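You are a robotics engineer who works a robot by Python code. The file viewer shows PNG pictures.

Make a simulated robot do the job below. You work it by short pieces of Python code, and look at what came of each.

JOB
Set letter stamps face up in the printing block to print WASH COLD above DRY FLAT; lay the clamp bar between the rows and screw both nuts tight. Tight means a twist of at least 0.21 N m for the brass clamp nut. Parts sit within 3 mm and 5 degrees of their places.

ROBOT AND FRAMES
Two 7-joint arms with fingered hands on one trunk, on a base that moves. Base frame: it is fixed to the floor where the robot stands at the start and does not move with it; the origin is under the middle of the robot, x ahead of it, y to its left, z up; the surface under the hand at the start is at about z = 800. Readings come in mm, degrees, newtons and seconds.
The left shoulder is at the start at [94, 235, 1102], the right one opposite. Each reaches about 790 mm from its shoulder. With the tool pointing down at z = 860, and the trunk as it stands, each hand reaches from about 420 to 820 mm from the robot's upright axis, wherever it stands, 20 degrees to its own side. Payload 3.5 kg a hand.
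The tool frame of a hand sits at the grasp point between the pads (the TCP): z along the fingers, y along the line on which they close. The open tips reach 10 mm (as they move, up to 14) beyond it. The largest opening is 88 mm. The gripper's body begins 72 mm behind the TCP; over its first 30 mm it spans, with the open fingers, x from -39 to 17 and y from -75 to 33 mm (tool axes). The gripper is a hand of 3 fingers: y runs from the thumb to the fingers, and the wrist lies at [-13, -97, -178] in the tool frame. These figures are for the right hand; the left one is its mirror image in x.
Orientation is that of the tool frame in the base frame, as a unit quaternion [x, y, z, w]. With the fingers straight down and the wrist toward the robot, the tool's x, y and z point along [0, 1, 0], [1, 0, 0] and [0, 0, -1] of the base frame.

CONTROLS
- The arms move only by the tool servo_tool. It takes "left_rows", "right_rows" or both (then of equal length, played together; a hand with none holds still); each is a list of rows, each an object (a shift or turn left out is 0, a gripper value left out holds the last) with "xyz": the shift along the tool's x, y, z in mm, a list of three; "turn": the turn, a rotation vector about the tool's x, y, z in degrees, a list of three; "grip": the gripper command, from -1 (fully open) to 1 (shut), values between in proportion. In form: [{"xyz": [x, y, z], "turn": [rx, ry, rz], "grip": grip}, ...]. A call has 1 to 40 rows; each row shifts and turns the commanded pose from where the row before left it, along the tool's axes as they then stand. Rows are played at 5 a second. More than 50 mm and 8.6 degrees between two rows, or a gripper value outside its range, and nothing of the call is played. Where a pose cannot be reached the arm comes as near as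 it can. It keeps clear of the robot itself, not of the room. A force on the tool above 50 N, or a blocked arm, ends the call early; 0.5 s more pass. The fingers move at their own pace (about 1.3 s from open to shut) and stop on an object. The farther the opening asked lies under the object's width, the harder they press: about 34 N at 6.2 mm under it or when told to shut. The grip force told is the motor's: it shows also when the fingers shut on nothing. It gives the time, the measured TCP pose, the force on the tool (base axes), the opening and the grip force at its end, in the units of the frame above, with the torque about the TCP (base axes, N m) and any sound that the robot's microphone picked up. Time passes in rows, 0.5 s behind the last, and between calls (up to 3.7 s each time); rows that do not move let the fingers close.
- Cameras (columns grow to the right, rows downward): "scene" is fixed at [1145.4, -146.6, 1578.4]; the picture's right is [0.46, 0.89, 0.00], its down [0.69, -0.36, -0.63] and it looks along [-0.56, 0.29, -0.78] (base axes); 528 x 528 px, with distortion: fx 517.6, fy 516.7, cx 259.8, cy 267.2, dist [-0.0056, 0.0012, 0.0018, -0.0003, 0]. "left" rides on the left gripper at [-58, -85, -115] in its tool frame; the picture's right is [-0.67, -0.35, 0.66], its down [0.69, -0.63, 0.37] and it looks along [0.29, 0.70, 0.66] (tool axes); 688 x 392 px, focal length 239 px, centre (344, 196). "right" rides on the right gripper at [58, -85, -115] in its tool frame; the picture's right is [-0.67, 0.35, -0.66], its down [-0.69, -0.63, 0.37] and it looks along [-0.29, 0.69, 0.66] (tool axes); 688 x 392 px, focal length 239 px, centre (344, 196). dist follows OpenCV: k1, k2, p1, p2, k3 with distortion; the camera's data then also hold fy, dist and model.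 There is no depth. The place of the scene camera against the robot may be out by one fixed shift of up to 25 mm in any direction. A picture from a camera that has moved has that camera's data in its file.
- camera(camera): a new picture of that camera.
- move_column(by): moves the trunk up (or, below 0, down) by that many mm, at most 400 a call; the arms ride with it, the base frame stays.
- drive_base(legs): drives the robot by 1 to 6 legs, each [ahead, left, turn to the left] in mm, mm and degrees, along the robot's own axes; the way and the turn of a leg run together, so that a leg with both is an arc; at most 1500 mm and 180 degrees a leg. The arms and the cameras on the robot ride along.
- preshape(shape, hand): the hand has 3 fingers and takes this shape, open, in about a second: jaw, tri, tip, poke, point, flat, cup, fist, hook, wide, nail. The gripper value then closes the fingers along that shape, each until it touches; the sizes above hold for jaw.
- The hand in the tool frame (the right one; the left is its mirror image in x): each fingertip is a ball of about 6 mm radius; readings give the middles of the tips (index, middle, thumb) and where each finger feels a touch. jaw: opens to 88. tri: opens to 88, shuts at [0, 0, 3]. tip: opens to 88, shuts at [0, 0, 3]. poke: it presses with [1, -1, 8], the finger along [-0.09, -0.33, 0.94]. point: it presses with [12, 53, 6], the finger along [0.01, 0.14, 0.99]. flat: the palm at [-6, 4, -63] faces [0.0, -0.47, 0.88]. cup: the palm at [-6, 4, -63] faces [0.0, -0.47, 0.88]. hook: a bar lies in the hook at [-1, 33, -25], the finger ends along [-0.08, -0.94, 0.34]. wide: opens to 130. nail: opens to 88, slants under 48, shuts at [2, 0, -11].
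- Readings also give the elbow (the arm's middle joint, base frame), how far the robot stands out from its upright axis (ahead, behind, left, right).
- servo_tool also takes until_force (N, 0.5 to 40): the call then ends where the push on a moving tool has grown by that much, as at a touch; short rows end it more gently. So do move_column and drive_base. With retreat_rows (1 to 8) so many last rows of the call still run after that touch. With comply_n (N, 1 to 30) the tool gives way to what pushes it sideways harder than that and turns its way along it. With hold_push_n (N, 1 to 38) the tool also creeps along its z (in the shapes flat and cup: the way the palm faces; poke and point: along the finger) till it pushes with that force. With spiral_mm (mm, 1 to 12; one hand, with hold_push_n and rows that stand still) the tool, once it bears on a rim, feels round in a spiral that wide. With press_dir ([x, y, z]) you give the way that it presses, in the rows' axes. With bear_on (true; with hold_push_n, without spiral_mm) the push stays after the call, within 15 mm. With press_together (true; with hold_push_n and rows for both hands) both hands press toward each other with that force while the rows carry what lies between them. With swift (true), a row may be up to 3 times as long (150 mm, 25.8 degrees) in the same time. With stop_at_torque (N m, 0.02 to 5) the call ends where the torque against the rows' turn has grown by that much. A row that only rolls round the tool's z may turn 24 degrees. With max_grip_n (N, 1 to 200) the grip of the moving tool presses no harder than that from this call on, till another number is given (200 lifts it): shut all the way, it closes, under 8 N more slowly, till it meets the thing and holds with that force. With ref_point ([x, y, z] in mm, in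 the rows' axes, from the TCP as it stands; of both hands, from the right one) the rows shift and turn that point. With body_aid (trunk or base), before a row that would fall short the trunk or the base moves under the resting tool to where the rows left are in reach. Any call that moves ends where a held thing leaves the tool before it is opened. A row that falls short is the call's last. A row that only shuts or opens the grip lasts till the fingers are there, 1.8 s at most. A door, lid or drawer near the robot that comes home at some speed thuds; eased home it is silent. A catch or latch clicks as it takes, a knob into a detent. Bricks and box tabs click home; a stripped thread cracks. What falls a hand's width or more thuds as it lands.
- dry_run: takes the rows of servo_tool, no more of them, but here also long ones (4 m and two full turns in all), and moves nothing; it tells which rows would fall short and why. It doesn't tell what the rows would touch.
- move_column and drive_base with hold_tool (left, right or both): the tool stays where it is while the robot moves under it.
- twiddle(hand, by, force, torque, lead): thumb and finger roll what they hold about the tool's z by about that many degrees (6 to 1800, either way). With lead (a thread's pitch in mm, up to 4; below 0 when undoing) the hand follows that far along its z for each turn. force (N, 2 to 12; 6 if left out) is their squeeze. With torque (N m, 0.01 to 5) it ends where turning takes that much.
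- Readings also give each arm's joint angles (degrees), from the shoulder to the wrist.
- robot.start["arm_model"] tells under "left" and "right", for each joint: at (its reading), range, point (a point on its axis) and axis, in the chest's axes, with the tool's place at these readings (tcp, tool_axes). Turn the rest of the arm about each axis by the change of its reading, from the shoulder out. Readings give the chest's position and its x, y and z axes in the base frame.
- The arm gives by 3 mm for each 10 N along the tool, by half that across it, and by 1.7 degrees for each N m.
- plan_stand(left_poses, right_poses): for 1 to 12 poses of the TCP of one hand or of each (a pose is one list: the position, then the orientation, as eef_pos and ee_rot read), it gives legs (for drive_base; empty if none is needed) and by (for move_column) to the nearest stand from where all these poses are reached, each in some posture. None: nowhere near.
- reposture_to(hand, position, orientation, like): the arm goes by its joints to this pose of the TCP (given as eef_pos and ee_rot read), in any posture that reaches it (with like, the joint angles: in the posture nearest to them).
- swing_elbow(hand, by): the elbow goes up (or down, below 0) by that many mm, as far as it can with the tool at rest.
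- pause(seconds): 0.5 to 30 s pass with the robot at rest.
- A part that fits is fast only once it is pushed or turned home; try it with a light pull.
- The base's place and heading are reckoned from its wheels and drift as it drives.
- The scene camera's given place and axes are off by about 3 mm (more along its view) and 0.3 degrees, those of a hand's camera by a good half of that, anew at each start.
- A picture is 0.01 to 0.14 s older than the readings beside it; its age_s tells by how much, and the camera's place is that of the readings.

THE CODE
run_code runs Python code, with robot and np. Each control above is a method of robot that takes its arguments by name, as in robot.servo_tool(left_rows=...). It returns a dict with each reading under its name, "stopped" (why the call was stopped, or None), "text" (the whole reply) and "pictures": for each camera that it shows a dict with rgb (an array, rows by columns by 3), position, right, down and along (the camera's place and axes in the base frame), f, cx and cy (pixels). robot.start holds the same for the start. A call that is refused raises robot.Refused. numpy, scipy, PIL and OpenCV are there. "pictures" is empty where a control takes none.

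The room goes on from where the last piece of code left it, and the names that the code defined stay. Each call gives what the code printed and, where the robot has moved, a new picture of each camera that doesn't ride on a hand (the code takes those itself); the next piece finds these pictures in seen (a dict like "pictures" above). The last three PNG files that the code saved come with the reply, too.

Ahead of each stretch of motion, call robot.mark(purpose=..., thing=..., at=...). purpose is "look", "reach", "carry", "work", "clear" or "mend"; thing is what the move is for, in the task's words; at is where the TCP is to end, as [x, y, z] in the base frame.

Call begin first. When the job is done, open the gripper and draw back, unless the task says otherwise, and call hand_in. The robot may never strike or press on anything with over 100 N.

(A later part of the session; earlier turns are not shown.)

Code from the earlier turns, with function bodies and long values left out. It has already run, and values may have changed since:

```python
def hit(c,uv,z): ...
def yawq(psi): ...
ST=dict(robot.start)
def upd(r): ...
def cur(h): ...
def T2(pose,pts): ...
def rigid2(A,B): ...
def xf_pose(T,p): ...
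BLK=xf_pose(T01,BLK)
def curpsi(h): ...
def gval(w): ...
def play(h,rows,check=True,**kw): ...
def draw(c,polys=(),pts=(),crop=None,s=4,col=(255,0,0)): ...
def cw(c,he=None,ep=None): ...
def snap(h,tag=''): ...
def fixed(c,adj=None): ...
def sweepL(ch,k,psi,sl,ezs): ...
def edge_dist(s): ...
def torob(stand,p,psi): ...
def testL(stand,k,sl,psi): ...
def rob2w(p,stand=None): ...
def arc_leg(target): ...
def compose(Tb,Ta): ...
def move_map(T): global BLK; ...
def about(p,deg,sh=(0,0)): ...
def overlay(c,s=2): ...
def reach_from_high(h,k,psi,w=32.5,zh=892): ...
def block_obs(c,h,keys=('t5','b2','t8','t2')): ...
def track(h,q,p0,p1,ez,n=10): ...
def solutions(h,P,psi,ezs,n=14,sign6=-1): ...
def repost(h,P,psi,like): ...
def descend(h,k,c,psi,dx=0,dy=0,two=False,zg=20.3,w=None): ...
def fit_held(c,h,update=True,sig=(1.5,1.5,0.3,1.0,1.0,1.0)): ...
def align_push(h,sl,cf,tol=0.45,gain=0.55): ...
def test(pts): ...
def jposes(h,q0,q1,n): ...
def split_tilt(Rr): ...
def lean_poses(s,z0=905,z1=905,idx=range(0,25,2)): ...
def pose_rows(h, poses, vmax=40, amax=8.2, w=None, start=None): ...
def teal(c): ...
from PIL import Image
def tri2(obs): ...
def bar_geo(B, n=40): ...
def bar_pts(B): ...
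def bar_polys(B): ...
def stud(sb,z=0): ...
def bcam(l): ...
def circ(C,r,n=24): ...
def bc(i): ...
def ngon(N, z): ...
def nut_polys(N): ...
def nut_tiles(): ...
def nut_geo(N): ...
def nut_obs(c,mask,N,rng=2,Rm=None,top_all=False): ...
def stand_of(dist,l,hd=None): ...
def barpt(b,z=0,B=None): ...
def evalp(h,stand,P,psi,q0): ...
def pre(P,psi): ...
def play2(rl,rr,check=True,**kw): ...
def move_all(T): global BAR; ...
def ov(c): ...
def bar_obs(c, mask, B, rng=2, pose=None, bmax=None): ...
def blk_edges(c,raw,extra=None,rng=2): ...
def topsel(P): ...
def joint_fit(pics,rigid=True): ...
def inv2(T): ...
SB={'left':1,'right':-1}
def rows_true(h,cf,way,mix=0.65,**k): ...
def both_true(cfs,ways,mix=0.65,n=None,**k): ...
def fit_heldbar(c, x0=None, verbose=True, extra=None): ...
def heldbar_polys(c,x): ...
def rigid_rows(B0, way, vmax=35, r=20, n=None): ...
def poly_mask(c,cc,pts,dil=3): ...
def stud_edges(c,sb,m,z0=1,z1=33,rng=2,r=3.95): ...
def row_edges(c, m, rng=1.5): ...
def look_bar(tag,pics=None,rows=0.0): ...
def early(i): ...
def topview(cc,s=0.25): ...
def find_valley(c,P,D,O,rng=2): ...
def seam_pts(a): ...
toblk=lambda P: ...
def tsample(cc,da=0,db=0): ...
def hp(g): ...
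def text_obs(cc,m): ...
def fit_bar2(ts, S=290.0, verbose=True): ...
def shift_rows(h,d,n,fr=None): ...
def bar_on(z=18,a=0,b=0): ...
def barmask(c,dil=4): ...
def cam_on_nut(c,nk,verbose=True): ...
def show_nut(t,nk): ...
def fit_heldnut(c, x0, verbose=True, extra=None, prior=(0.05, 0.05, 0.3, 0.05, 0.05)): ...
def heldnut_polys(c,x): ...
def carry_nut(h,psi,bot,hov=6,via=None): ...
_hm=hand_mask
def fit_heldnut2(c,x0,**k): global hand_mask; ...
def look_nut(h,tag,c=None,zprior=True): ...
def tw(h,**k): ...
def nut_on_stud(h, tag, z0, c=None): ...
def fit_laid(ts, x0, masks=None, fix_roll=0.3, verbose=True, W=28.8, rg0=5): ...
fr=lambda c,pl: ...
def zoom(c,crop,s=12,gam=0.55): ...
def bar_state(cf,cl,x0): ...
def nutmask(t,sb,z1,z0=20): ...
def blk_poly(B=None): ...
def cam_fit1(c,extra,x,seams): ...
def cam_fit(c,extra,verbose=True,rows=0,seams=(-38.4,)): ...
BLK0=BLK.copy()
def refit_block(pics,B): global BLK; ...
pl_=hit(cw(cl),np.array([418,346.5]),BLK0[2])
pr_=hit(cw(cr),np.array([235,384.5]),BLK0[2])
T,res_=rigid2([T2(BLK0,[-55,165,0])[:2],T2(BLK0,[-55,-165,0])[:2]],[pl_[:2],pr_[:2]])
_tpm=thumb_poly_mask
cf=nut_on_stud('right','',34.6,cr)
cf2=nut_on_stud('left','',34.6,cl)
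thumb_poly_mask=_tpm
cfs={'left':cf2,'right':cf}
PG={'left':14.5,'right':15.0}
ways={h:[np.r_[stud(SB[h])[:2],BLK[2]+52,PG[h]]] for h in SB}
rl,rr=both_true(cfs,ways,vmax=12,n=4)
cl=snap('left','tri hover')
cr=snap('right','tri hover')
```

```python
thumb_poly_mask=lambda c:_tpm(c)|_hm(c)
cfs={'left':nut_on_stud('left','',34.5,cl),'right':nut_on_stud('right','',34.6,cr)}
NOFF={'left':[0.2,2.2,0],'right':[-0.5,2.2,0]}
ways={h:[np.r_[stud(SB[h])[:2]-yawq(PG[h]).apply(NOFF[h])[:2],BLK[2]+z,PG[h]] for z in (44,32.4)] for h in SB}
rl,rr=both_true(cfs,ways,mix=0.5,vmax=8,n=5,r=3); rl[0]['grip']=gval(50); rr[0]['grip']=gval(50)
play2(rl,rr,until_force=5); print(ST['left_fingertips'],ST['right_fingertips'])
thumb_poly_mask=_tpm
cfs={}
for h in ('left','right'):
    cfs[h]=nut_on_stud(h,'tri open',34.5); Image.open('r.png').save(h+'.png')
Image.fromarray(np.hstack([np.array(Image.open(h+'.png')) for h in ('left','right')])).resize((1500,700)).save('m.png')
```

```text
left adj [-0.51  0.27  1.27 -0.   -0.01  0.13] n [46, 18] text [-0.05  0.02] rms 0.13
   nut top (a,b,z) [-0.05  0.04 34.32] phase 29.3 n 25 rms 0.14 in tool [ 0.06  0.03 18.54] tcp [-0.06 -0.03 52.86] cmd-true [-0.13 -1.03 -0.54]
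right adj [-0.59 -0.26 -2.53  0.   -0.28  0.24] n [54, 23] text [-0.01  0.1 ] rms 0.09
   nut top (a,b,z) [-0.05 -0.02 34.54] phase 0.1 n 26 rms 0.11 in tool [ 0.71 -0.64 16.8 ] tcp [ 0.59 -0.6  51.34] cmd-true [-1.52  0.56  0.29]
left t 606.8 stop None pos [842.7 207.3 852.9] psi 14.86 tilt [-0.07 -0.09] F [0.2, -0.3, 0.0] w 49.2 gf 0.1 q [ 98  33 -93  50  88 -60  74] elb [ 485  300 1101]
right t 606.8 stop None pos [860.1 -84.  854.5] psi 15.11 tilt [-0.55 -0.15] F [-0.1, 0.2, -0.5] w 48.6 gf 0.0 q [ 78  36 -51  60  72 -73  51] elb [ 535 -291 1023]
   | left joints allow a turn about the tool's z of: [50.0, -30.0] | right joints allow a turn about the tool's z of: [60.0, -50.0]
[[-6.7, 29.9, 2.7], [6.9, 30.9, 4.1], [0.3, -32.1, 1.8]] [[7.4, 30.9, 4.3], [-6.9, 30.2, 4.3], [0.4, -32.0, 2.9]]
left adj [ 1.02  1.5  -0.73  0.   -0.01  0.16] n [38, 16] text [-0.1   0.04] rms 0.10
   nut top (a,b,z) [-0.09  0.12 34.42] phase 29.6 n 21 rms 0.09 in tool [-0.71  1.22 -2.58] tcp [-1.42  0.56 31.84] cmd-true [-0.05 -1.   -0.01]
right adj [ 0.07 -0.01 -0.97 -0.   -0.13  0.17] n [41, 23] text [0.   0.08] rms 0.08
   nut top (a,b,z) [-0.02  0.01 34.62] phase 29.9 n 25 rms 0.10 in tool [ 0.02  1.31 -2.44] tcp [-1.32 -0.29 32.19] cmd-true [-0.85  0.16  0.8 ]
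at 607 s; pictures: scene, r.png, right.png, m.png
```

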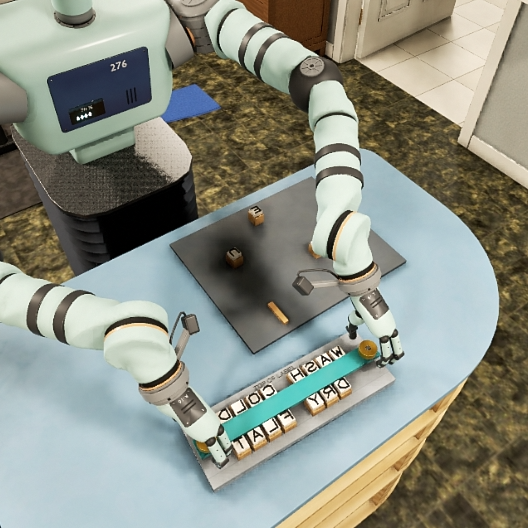

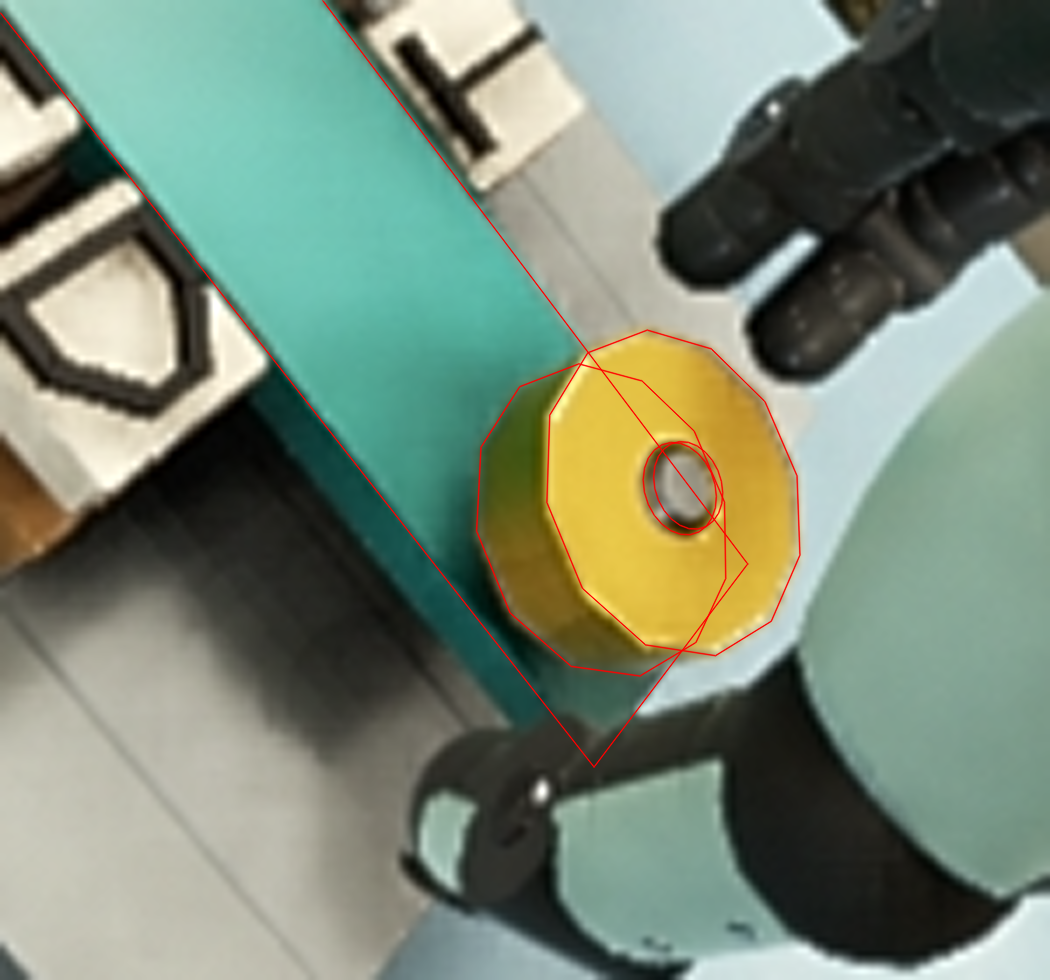

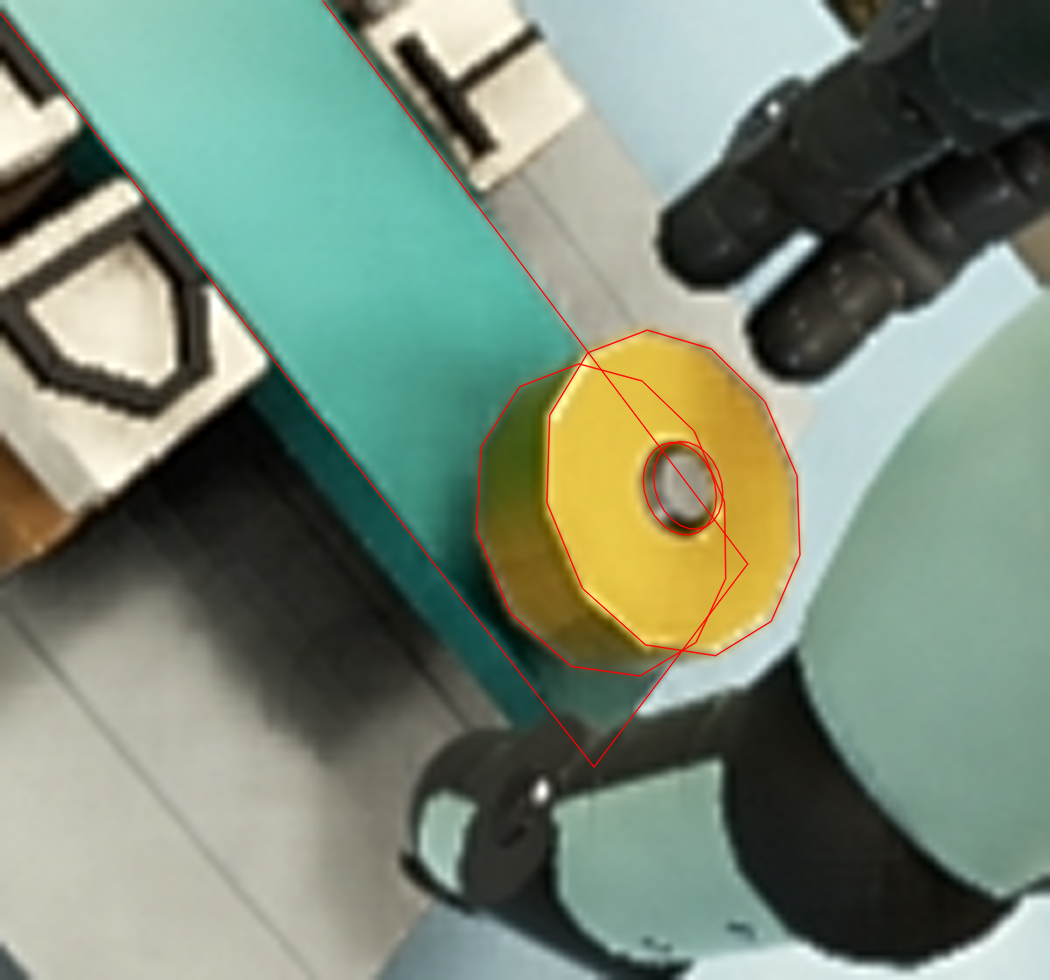

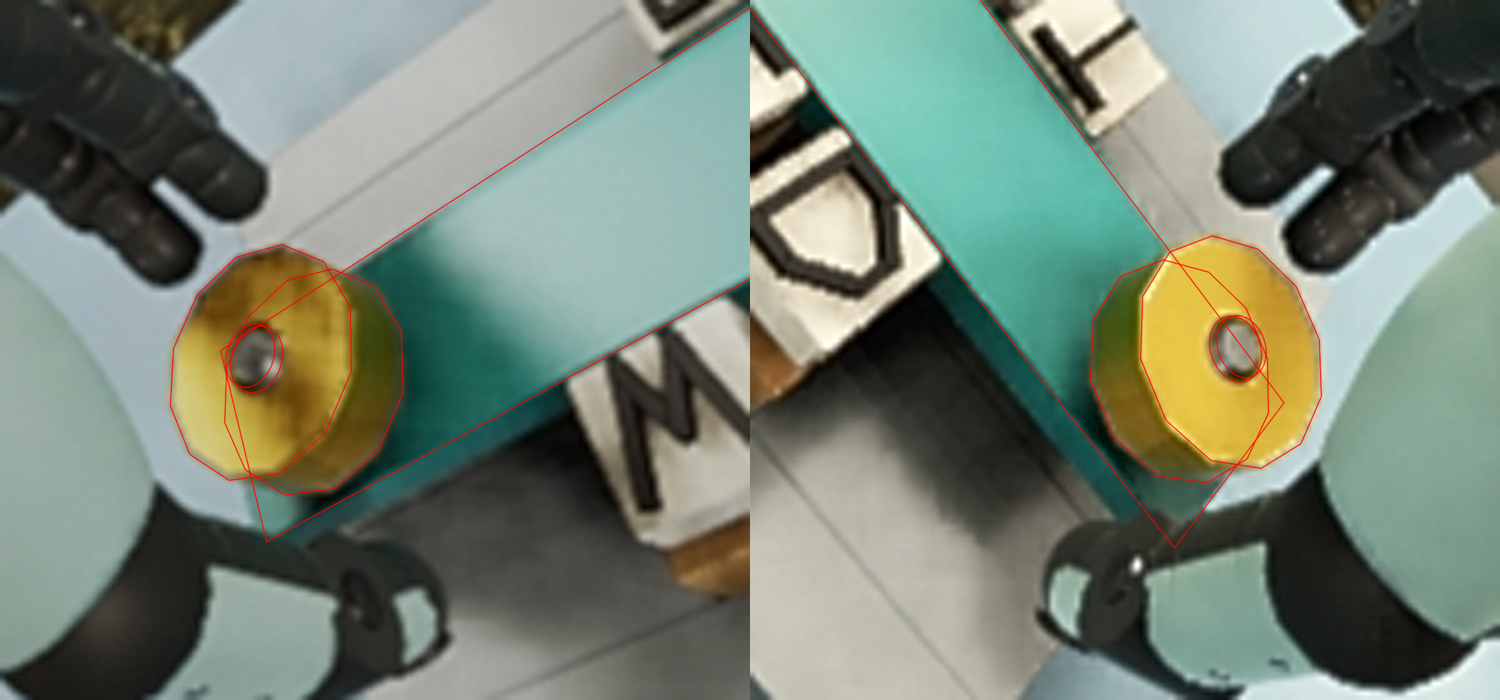

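```python
play2([{'grip':1}],[{'grip':1}],check=False,max_grip_n=20)
print(ST['left_fingertips'],ST['right_fingertips'],ST['left_torque'],ST['right_torque'])
for h in ('left','right'):
    cfs[h]=nut_on_stud(h,'tri shut',34.5); Image.open('r.png').save(h+'.jpg')
Image.fromarray(np.hstack([np.array(Image.open(h+'.jpg')) for h in ('left','right')])).resize((1500,700)).save('r.png')
```

```text
left t 608.7 stop None pos [843.2 207.6 852.5] psi 14.63 tilt [-0.09  0.07] F [1.7, 1.4, 0.6] w 23.0 gf 19.6 q [ 98  33 -93  50  87 -60  75] elb [ 484  303 1100]
right t 608.7 stop None pos [861.3 -84.1 853.1] psi 15.11 tilt [-0.39 -0.13] F [2.9, 0.9, 0.3] w 22.1 gf 19.9 q [ 78  36 -51  60  71 -73  51] elb [ 535 -291 1023]
   | left_mean force: [1.13, 0.34, 0.05] | left_touch: [[-6.5, 15.2, 3.8], [5.6, 14.2, 3.2], [-1.2, -14.3, 2.0]] | right_mean force: [1.33, 0.08, 0.04] | right_touch: [[6.2, 13.7, 2.8], [-6.6, 14.3, 3.5], [0.0, -14.3, 2.8]] | left joints allow a turn about the tool's z of: [50.0, -30.0] | right joints allow a turn about the tool's z of: [60.0, -50.0]
[[-7.0, 18.3, 2.9], [8.4, 16.6, 3.5], [-0.6, -18.7, 2.2]] [[8.5, 16.9, 2.8], [-7.6, 16.6, 2.7], [0.1, -18.1, 2.3]] [0.01, -0.03, -0.03] [-0.01, -0.05, 0.0]
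left adj [ 1.17  1.55 -0.68  0.   -0.    0.09] n [42, 16] text [-0.07  0.03] rms 0.08
   nut top (a,b,z) [-0.07  0.03 34.59] phase 2.1 n 21 rms 0.14 in tool [-0.81  0.47 -3.08] tcp [-0.69  0.73 31.51] cmd-true [-0.66 -0.89  0.53]
right adj [-0.37 -0.84 -1.45 -0.   -0.08  0.18] n [45, 23] text [0.06 0.16] rms 0.09
   nut top (a,b,z) [ 0.04  0.13 34.78] phase 1.2 n 22 rms 0.10 in tool [-0.31  0.49 -2.79] tcp [-0.52  0.33 31.99] cmd-true [-1.32 -0.46  0.37]
at 609 s; pictures: scene, r.png
```

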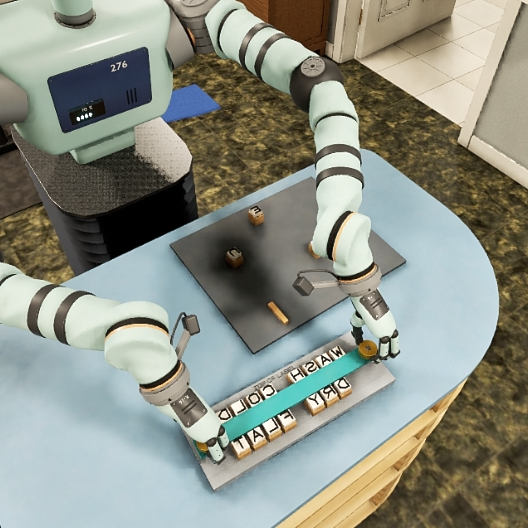

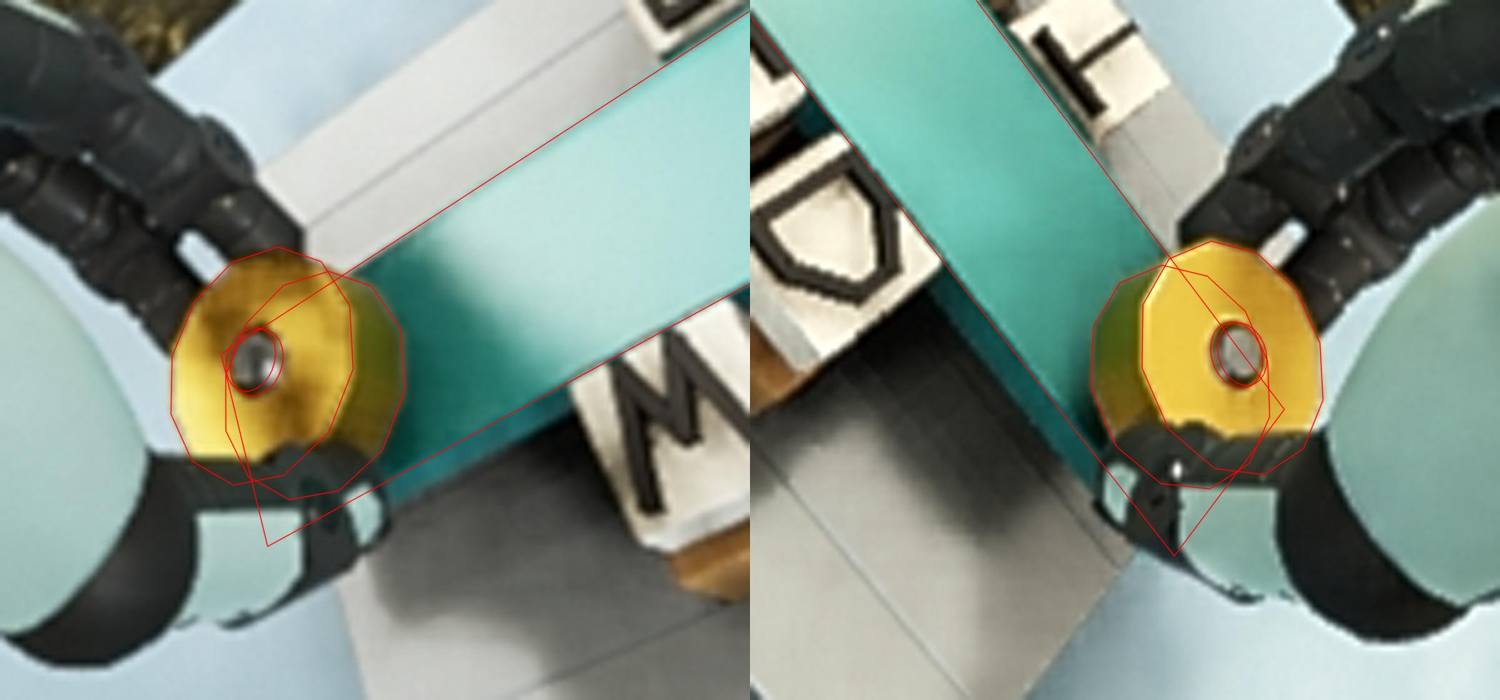

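```python
robot.mark(purpose='mend',thing='printing block',at=[float(v) for v in T2(BLK0,[0,-145,32])])
over=BLK0.copy(); rl,rr=rigid_rows(BLK[:4],[BLK0+0.1*(BLK0-BLK)],n=8)
play2(rl,rr,until_force=18); print(ST['left_fingertips'],ST['right_fingertips'],ST['left_torque'],ST['right_torque'])
cl=snap('left','slid'); cr=snap('right','slid')
Image.fromarray(np.vstack([draw(cw(c),fr(cw(c),blk_poly(BLK0)),s=2) for c in (cl,cr)])).save('m.png')
```

```text
left t 611.5 stop None pos [843.4 208.3 852.9] psi 18.96 tilt [0.07 0.09] F [1.3, -2.4, -0.8] w 20.4 gf 20.4 q [ 98  32 -93  49  87 -62  80] elb [ 484  298 1099]
right t 611.5 stop None pos [879.5 -78.2 852.5] psi 19.38 tilt [-0.45 -0.24] F [-5.9, -3.6, -0.3] w 19.8 gf 20.4 q [ 81  32 -49  49  74 -68  37] elb [ 542 -265 1031]
   | left_touch: [[-7.2, 13.9, 2.3], [5.6, 13.0, 3.5], [-1.2, -15.1, 1.8]] | right_touch: [[5.3, 9.8, 3.4], [-5.5, 10.8, 3.0], [-0.1, -18.0, 2.5]] | left joints allow a turn about the tool's z of: [50.0, -30.0] | right joints allow a turn about the tool's z of: [50.0, -30.0]
[[-7.9, 17.3, 2.8], [7.7, 15.9, 3.4], [-0.6, -18.7, 2.2]] [[7.5, 13.7, 3.4], [-6.7, 13.9, 3.6], [0.2, -20.7, 2.5]] [0.0, 0.01, -0.07] [0.0, 0.0, -0.09]
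at 612 s; pictures: scene, m.png
```

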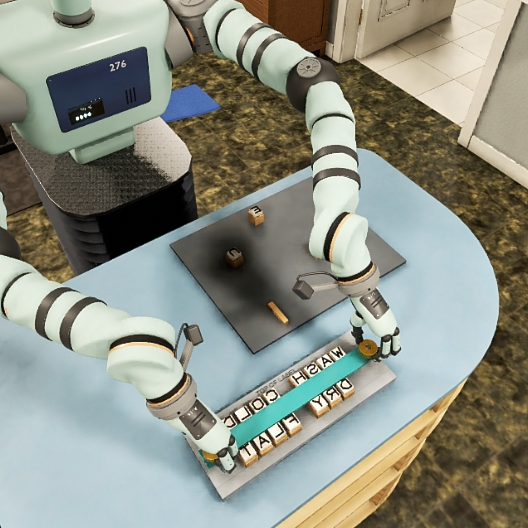

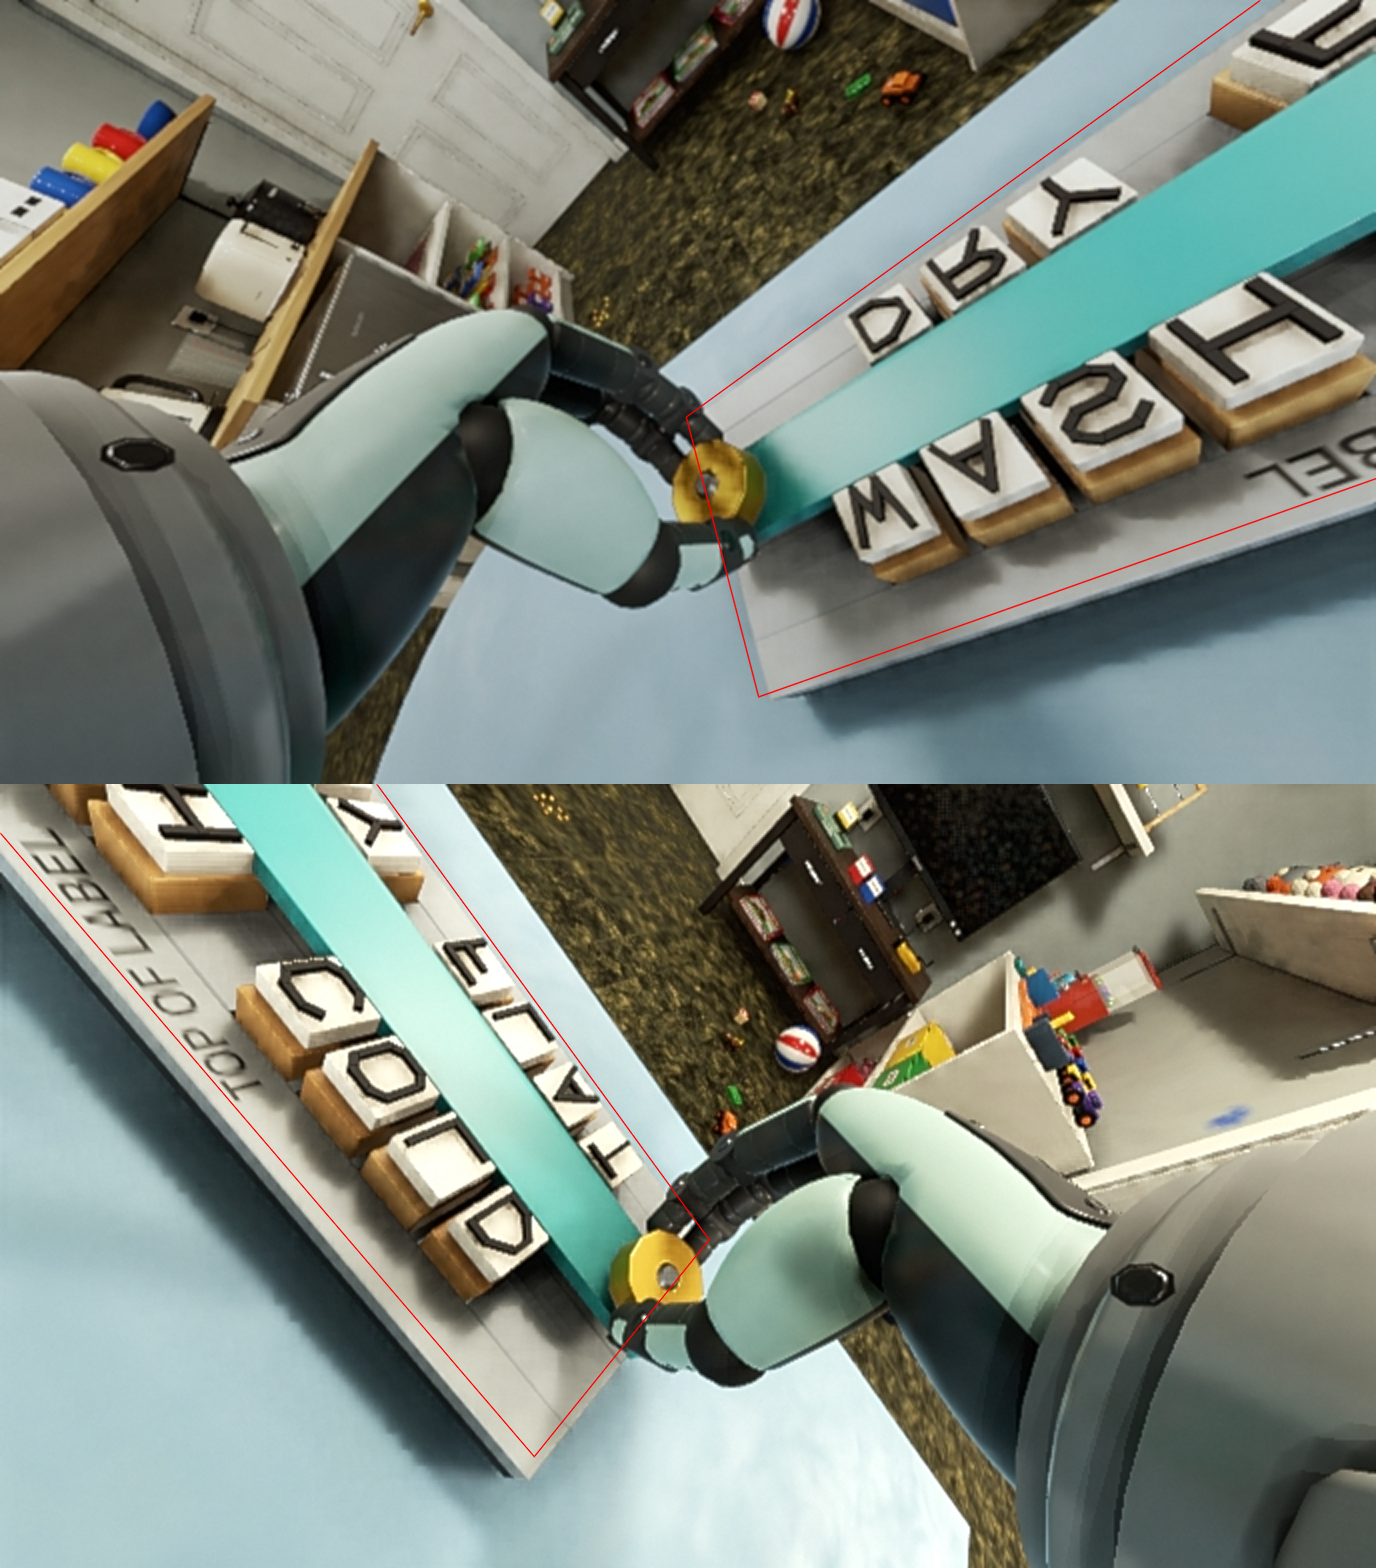

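```python
pl_=hit(cw(cl),np.array([385.5,349.]),BLK0[2]); pr_=hit(cw(cr),np.array([264.5,346.5]),BLK0[2])
T,res_=rigid2([T2(BLK0,[-55,165,0])[:2],T2(BLK0,[-55,-165,0])[:2]],[pl_[:2],pr_[:2]])
refit_block([cl,cr],xf_pose(T,BLK0))
rem={h:T2(BLK0,[0,145*SB[h],0])-stud(SB[h]) for h in SB}; print(rem)
cfs={}
for h,c in (('left',cl),('right',cr)): cfs[h]=nut_on_stud(h,'',34.5,c)
lag={h:np.r_[(cfs[h]['cmd']+yawq(curpsi(h)).apply([-0.4,-0.3,0])-stud(SB[h]))[:2],0] for h in SB}; print(lag)
```

```text
left adj [ 0.08  0.06  0.38  0.   -0.01  0.07] n [34, 16] text [-0.09  0.04] rms 0.10
right adj [-0.55 -0.38 -1.41  0.   -0.25  0.14] n [45, 23] text [-0.01  0.08] rms 0.07
BLK [860.25  62.54 821.5    6.71] moved [-2.93 -4.08  0.   -0.56]
{'left': array([1.51899558, 3.90869151, 0.        ]), 'right': array([4.34791362, 4.25566627, 0.        ])}
left adj [ 0.08  0.06  0.38  0.   -0.01  0.07] n [34, 16] text [-0.09  0.04] rms 0.10
   nut top (a,b,z) [-0.   -0.01 34.62] phase 7.8 n 23 rms 0.15 in tool [-1.83 -0.24 -2.78] tcp [-0.16  1.83 31.85] cmd-true [0.13 2.38 0.12]
right adj [-0.55 -0.38 -1.41  0.   -0.25  0.14] n [45, 23] text [-0.01  0.08] rms 0.07
   nut top (a,b,z) [-0.02  0.03 34.72] phase 8.2 n 22 rms 0.09 in tool [-1.21 -3.01 -2.74] tcp [ 2.64  1.87 31.96] cmd-true [1.48 2.4  0.89]
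{'left': array([-0.39748287,  3.70915548,  0.        ]), 'right': array([3.73180807, 4.09109069, 0.        ])}
at 612 s; pictures: r.png
```

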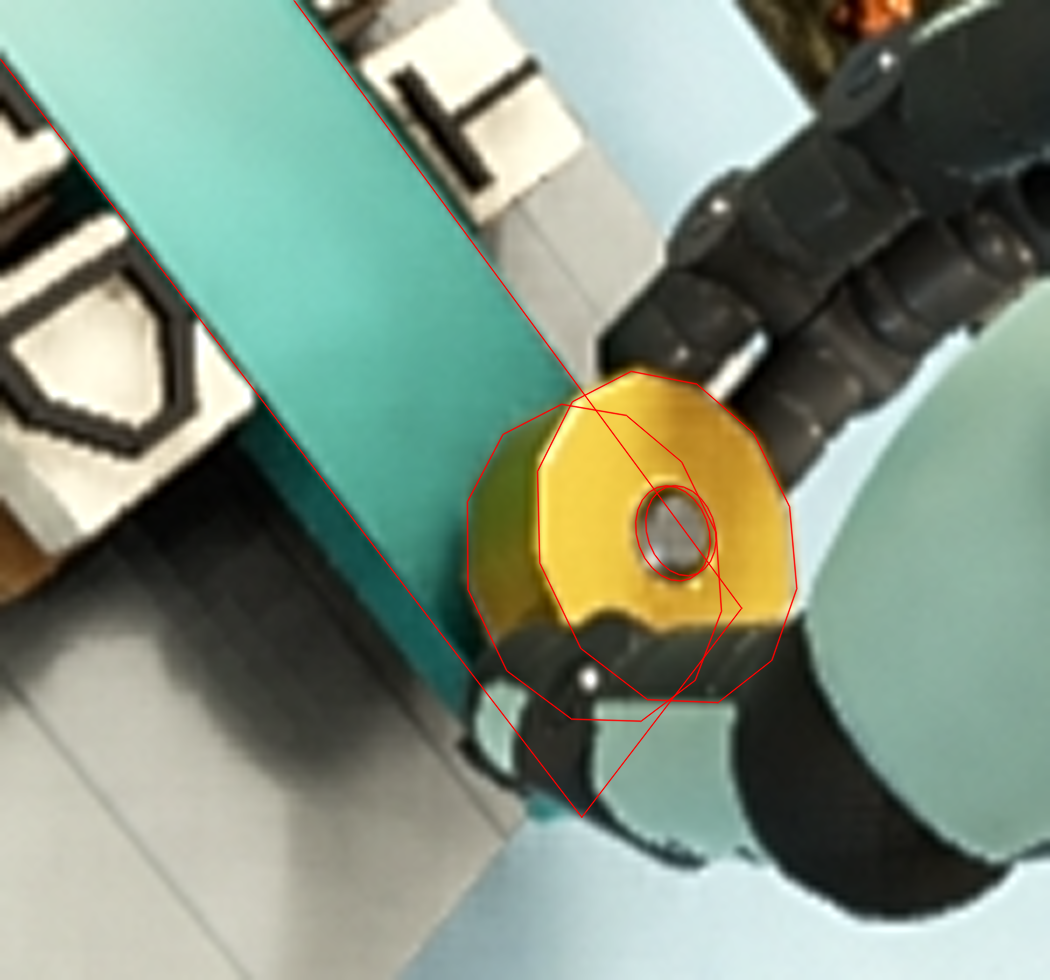

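```python
fl=[2.3,4.3,0]; fr_=[4.4,4.6,0]; bl=[-0.5,-4.0,0]; br=[-3.7,-4.3,0]
rl=shift_rows('left',fl,3)+[{}]+shift_rows('left',bl,2); rr=shift_rows('right',fr_,3)+[{}]+shift_rows('right',br,2)
for rs in (rl,rr): rs[0]['turn']=[0,0,1.5]
play2(rl,rr,check=False); print(ST['left_fingertips'],ST['right_fingertips'],ST['left_torque'],ST['right_torque'])
cl=snap('left','slid 2'); cr=snap('right','slid 2'); refit_block([cl,cr],BLK0*0.8+BLK*0.2)
for h,c in (('right',cr),('left',cl)): cfs[h]=nut_on_stud(h,'',34.5,c)
```

```text
left t 613.2 stop None pos [844.7 211.3 852.9] psi 17.57 tilt [-0.05  0.32] F [-2.7, -1.6, 0.0] w 20.4 gf 17.8 q [ 98  32 -93  49  87 -61  77] elb [ 485  299 1101]
right t 613.2 stop None pos [882.4 -76.8 853.4] psi 17.82 tilt [-0.32 -0.05] F [0.9, -2.6, 0.5] w 19.6 gf 19.9 q [ 82  31 -50  47  73 -68  39] elb [ 542 -260 1033]
   | left_touch: [[-7.1, 13.7, 2.6], [5.2, 11.5, 3.1], [-2.1, -16.0, 2.1]] | right_touch: [[4.2, 12.4, 2.3], [-5.9, 12.8, 2.9], [-0.8, -15.6, 2.6]] | left joints allow a turn about the tool's z of: [50.0, -30.0] | right joints allow a turn about the tool's z of: [50.0, -30.0]
[[-7.9, 17.3, 2.8], [7.9, 14.7, 2.3], [-1.8, -18.9, 2.4]] [[7.2, 15.8, 3.3], [-7.2, 15.9, 2.6], [-1.2, -20.3, 1.9]] [0.02, 0.0, 0.01] [0.0, -0.11, -0.07]
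left adj [ 0.28  0.11  0.25 -0.   -0.01  0.25] n [35, 16] text [-0.08  0.02] rms 0.09
right adj [-0.32 -0.9  -0.28  0.   -0.1   0.3 ] n [44, 23] text [-0.    0.07] rms 0.07
BLK [863.82  64.09 821.5    7.61] moved [ 0.63 -2.54  0.    0.34]
right adj [-0.32 -0.9  -0.28  0.   -0.1   0.3 ] n [44, 23] text [-0.    0.07] rms 0.07
   nut top (a,b,z) [ 0.01  0.07 34.88] phase 8.7 n 19 rms 0.09 in tool [-2.17 -1.06 -2.83] tcp [ 0.65  2.39 32.04] cmd-true [-1.74  1.12  0.25]
left adj [ 0.28  0.11  0.25 -0.   -0.01  0.25] n [35, 16] text [-0.08  0.02] rms 0.09
   nut top (a,b,z) [-0.1   0.03 34.52] phase 2.0 n 23 rms 0.14 in tool [-2.77 -0.92 -2.59] tcp [ 0.31  2.93 31.95] cmd-true [-0.22  0.04 -0.28]
at 613 s; pictures: scene, r.png
```

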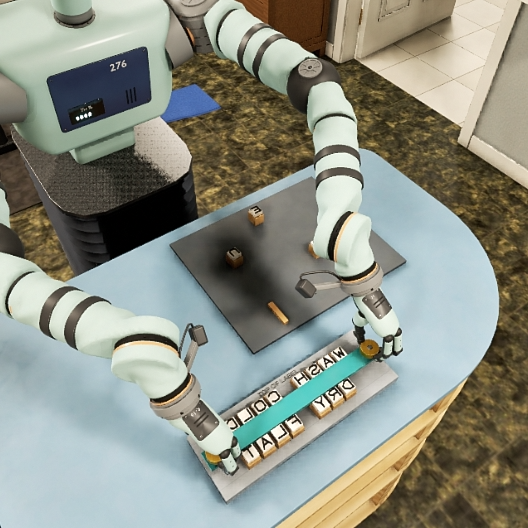

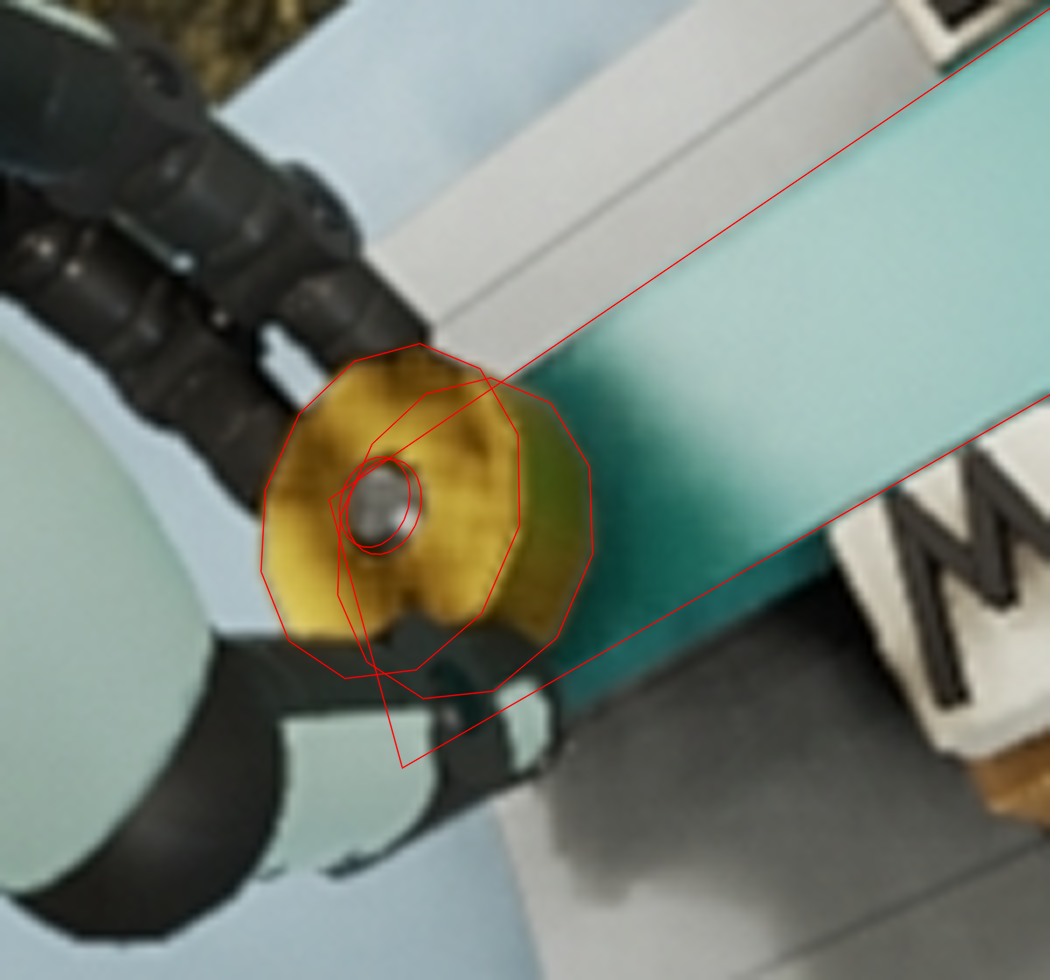

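```python
robot.mark(purpose='work',thing='brass clamp nut',at=[float(v) for v in stud(1,32)])
PG={'left':18.5,'right':22.0}; NOFF={'left':[-0.2,0.3,0],'right':[-0.3,0.3,0]}
ways={h:[np.r_[stud(SB[h])[:2]-yawq(PG[h]).apply(NOFF[h])[:2],BLK[2]+31.8,PG[h]]] for h in SB}
rl,rr=both_true(cfs,ways,mix=0.8,vmax=8,n=2); print(np.round([r_['xyz']+r_['turn'] for r_ in rl+rr],1))
play2([{'grip':gval(44)}]+rl,[{'grip':gval(44)}]+rr,check=False)
cl=snap('left','centred'); cr=snap('right','centred'); refit_block([cl,cr],BLK)
for h,c in (('right',cr),('left',cl)): cfs[h]=nut_on_stud(h,'',34.5,c)
```

```text
[[-1.4 -0.5 -0.   0.1 -0.3 -0.5]
 [-1.4 -0.5 -0.   0.   0.  -0.5]
 [-1.6 -0.2  0.2 -0.3 -0.1 -2.1]
 [-1.6 -0.2  0.2  0.   0.  -2.1]]
left t 615.1 stop None pos [846.1 208.6 854. ] psi 18.39 tilt [-0.15 -0.6 ] F [-0.8, -0.2, -0.6] w 42.8 gf 0.1 q [ 98  32 -92  48  88 -62  78] elb [ 483  294 1101]
right t 615.1 stop None pos [883.4 -80.1 851.6] psi 22.17 tilt [-0.06 -0.1 ] F [-0.4, -0.5, 0.2] w 44.6 gf 0.0 q [ 81  32 -48  48  75 -66  32] elb [ 542 -266 1032]
   | left joints allow a turn about the tool's z of: [50.0, -30.0] | right joints allow a turn about the tool's z of: [60.0, -20.0]
left adj [ 0.23 -0.05 -0.03 -0.01 -0.02  0.2 ] n [33, 16] text [-0.05  0.01] rms 0.11
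right adj [-0.15 -0.46 -0.44 -0.   -0.05  0.17] n [44, 23] text [-0.    0.07] rms 0.08
BLK [863.65  65.54 821.5    7.51] moved [ 0.46 -1.08  0.    0.24]
right adj [-0.15 -0.46 -0.44 -0.   -0.05  0.17] n [44, 23] text [-0.    0.07] rms 0.08
   nut top (a,b,z) [-0.01 -0.03 34.47] phase 4.4 n 22 rms 0.11 in tool [ 0.87  0.09 -4.13] tcp [ 0.14 -0.89 30.34] cmd-true [-0.56 -0.19  1.56]
left adj [ 0.23 -0.05 -0.03 -0.01 -0.02  0.2 ] n [33, 16] text [-0.05  0.01] rms 0.11
   nut top (a,b,z) [ 0.03 -0.06 34.56] phase 2.9 n 19 rms 0.12 in tool [ 0.62 -0.4  -2.55] tcp [ 0.53 -0.61 32.01] cmd-true [-0.53 -1.22  0.1 ]
at 615 s; pictures: scene, r.png
```

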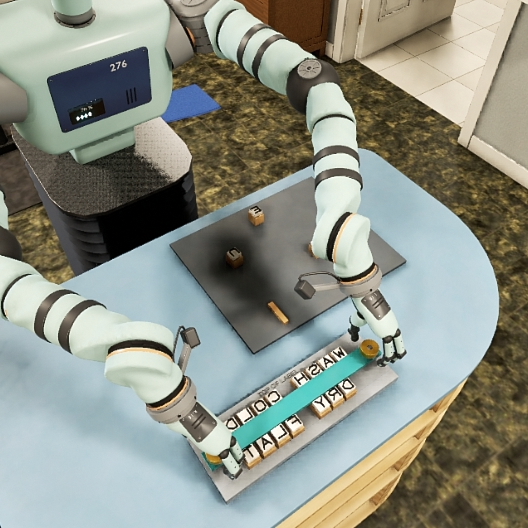

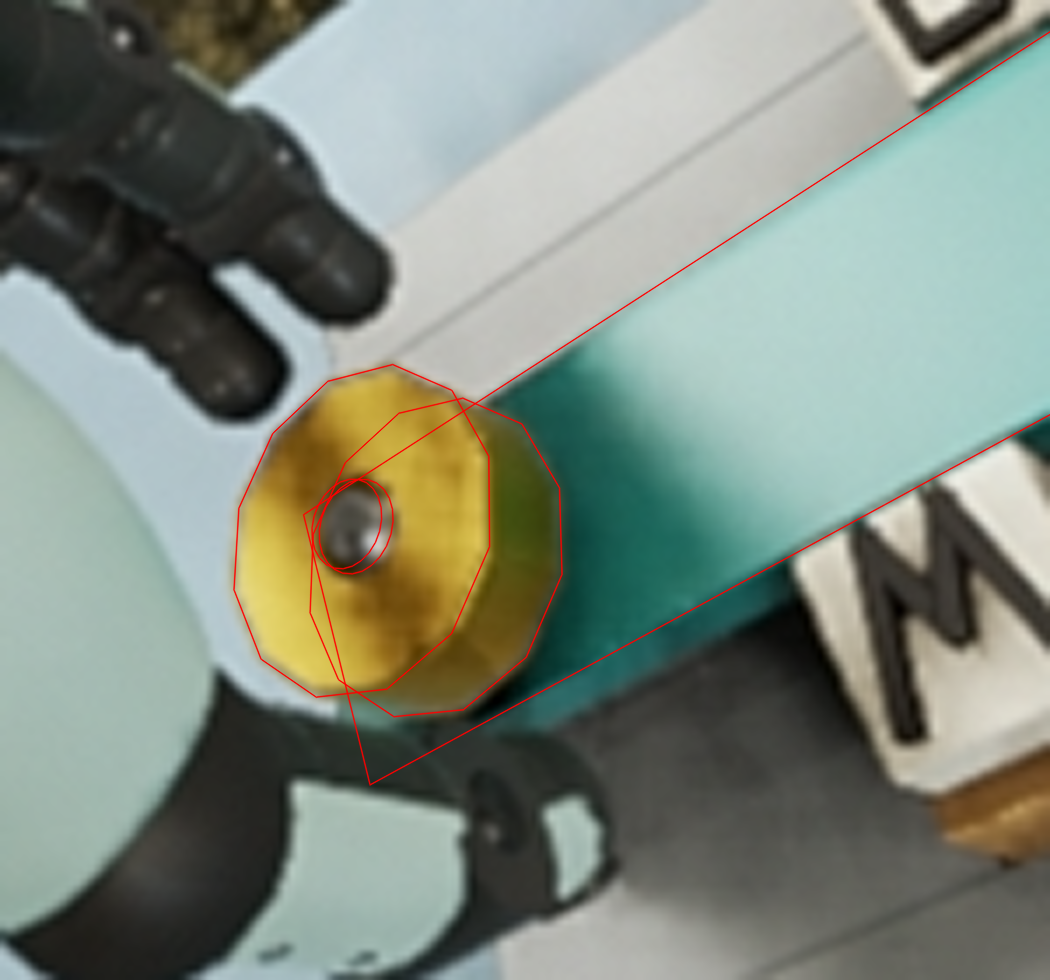

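```python
play('right',[{'grip':1}],check=False,max_grip_n=9)
def tighten(h,n=22,tq=0.28,grip=26):
    play(h,[{'grip':1}],check=False,max_grip_n=grip); t0=np.array(ST[h+'_torque']); p0=curpsi(h); print('   torque before',t0,'tips',ST[h+'_fingertips'])
    r=play(h,[{'turn':[0,0,2.0]}]*n,check=False,stop_at_torque=tq); t1=np.array(ST[h+'_torque']); print('   torque at stop',t1,'turned %.1f'%(p0-curpsi(h)),'tips',ST[h+'_fingertips'])
    c=snap(h,'torque held') if False else None
    play(h,[{'grip':gval(44)}],check=False); return r
print(robot.dry_run(left_rows=[{'turn':[0,0,2.0]}]*22)['text'][:60])
r=tighten('left')
cl=snap('left','n2 tight'); cr=snap('right','steady'); refit_block([cl,cr],BLK)
for h,c in (('right',cr),('left',cl)): cfs[h]=nut_on_stud(h,'',34.5,c)
```

```text
right t 616.4 stop None pos [882.7 -80.  850.6] psi 22.17 tilt [-0.06 -0.1 ] F [-0.5, -0.8, 0.2] w 22.7 gf 8.5 q [ 81  32 -48  47  75 -66  32] elb [ 540 -264 1030]
   | left_mean force: [0.09, -0.13, 0.13] | right_mean force: [0.31, -0.11, 0.06] | right_touch: [[5.3, 13.1, 4.3], [-5.5, 12.7, 4.0], [0.2, -15.9, 2.1]] | right joints allow a turn about the tool's z of: [60.0, -20.0]
every row is in reach
left fingertips at the last pose, as n
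left t 617.7 stop None pos [846.  208.8 853.9] psi 18.39 tilt [-0.15 -0.6 ] F [-0.5, -0.8, -0.8] w 23.8 gf 25.8 q [ 98  32 -92  48  88 -62  78] elb [ 483  294 1101]
   | left_mean force: [0.18, 0.3, 0.26] | left_touch: [[-6.7, 13.0, 3.6], [5.8, 13.5, 3.6], [-1.0, -15.4, 2.2]] | right_mean force: [-0.58, -0.43, 0.01] | right_touch: [[5.7, 14.0, 3.5], [-5.7, 12.8, 3.8], [0.4, -15.0, 1.9]] | left joints allow a turn about the tool's z of: [50.0, -30.0]
   torque before [ 0.02 -0.03  0.  ] tips [[-8.3, 15.5, 3.7], [6.6, 16.8, 3.1], [-0.1, -19.0, 2.1]]
left t 621.4 stop stopped in row 9 (left hand): the torque grew by the amount asked; the commanded pose is now the measured one pos [845.2 209.7 853.5] psi 3.24 tilt [-0.07 -0.41] F [-1.0, -0.9, 0.1] w 18.9 gf 26.2 q [ 96  35 -90  50  92 -53  56] elb [ 480  315 1096]
   | left_touch: [[-7.3, 13.6, 2.9], [6.1, 13.2, 3.8], [-2.8, -14.4, 1.4]] | right_touch: [[6.2, 13.1, 3.4], [-5.9, 11.6, 2.5], [0.4, -15.7, 3.7]] | left joints allow a turn about the tool's z of: [30.0, -40.0] | stopped in row 9 (left hand): the torque grew by the amount asked; the commanded pose is now the measured one
   torque at stop [ 0.   -0.08  0.27] turned 15.1 tips [[-7.6, 16.4, 3.7], [7.3, 15.4, 2.6], [-2.7, -18.2, 1.6]]
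left t 623.4 stop None pos [844.8 207.6 853.4] psi 2.67 tilt [-0.32 -0.33] F [-0.2, -1.0, 0.5] w 43.5 gf 0.1 q [ 96  35 -90  50  91 -53  56] elb [ 480  314 1098]
   | left_mean force: [-0.14, -0.37, 0.03] | right_mean force: [0.21, -0.08, 0.06] | right_touch: [[5.9, 12.8, 2.3], [-5.5, 12.0, 3.0], [-0.3, -15.9, 3.1]] | left joints allow a turn about the tool's z of: [40.0, -40.0]
left adj [ 0.4  -0.26  0.63 -0.01 -0.    0.42] n [34, 23] text [ 0.03 -0.03] rms 0.07
right adj [-0.16 -1.21  0.84 -0.02  0.    0.46] n [34, 23] text [0.05 0.06] rms 0.09
BLK [864.3   65.04 821.5    7.73] moved [ 1.11 -1.58  0.    0.46]
right adj [-0.16 -1.21  0.84 -0.02  0.    0.46] n [34, 23] text [0.05 0.06] rms 0.09
   nut top (a,b,z) [-0.12 -1.13 35.9 ] phase 5.0 n 28 rms 0.25 in tool [ 1.01 -0.23 -3.96] tcp [ 0.38 -2.05 31.94] cmd-true [-1.65  1.16 -1.99]
left adj [ 0.4  -0.26  0.63 -0.01 -0.    0.42] n [34, 23] text [ 0.03 -0.03] rms 0.07
   nut top (a,b,z) [ 0.04 -0.07 34.19] phase 0.8 n 17 rms 0.12 in tool [ 0.95  0.64 -2.22] tcp [-0.68 -0.98 31.98] cmd-true [0.92 0.49 0.02]
at 623 s; pictures: scene, r.png
```

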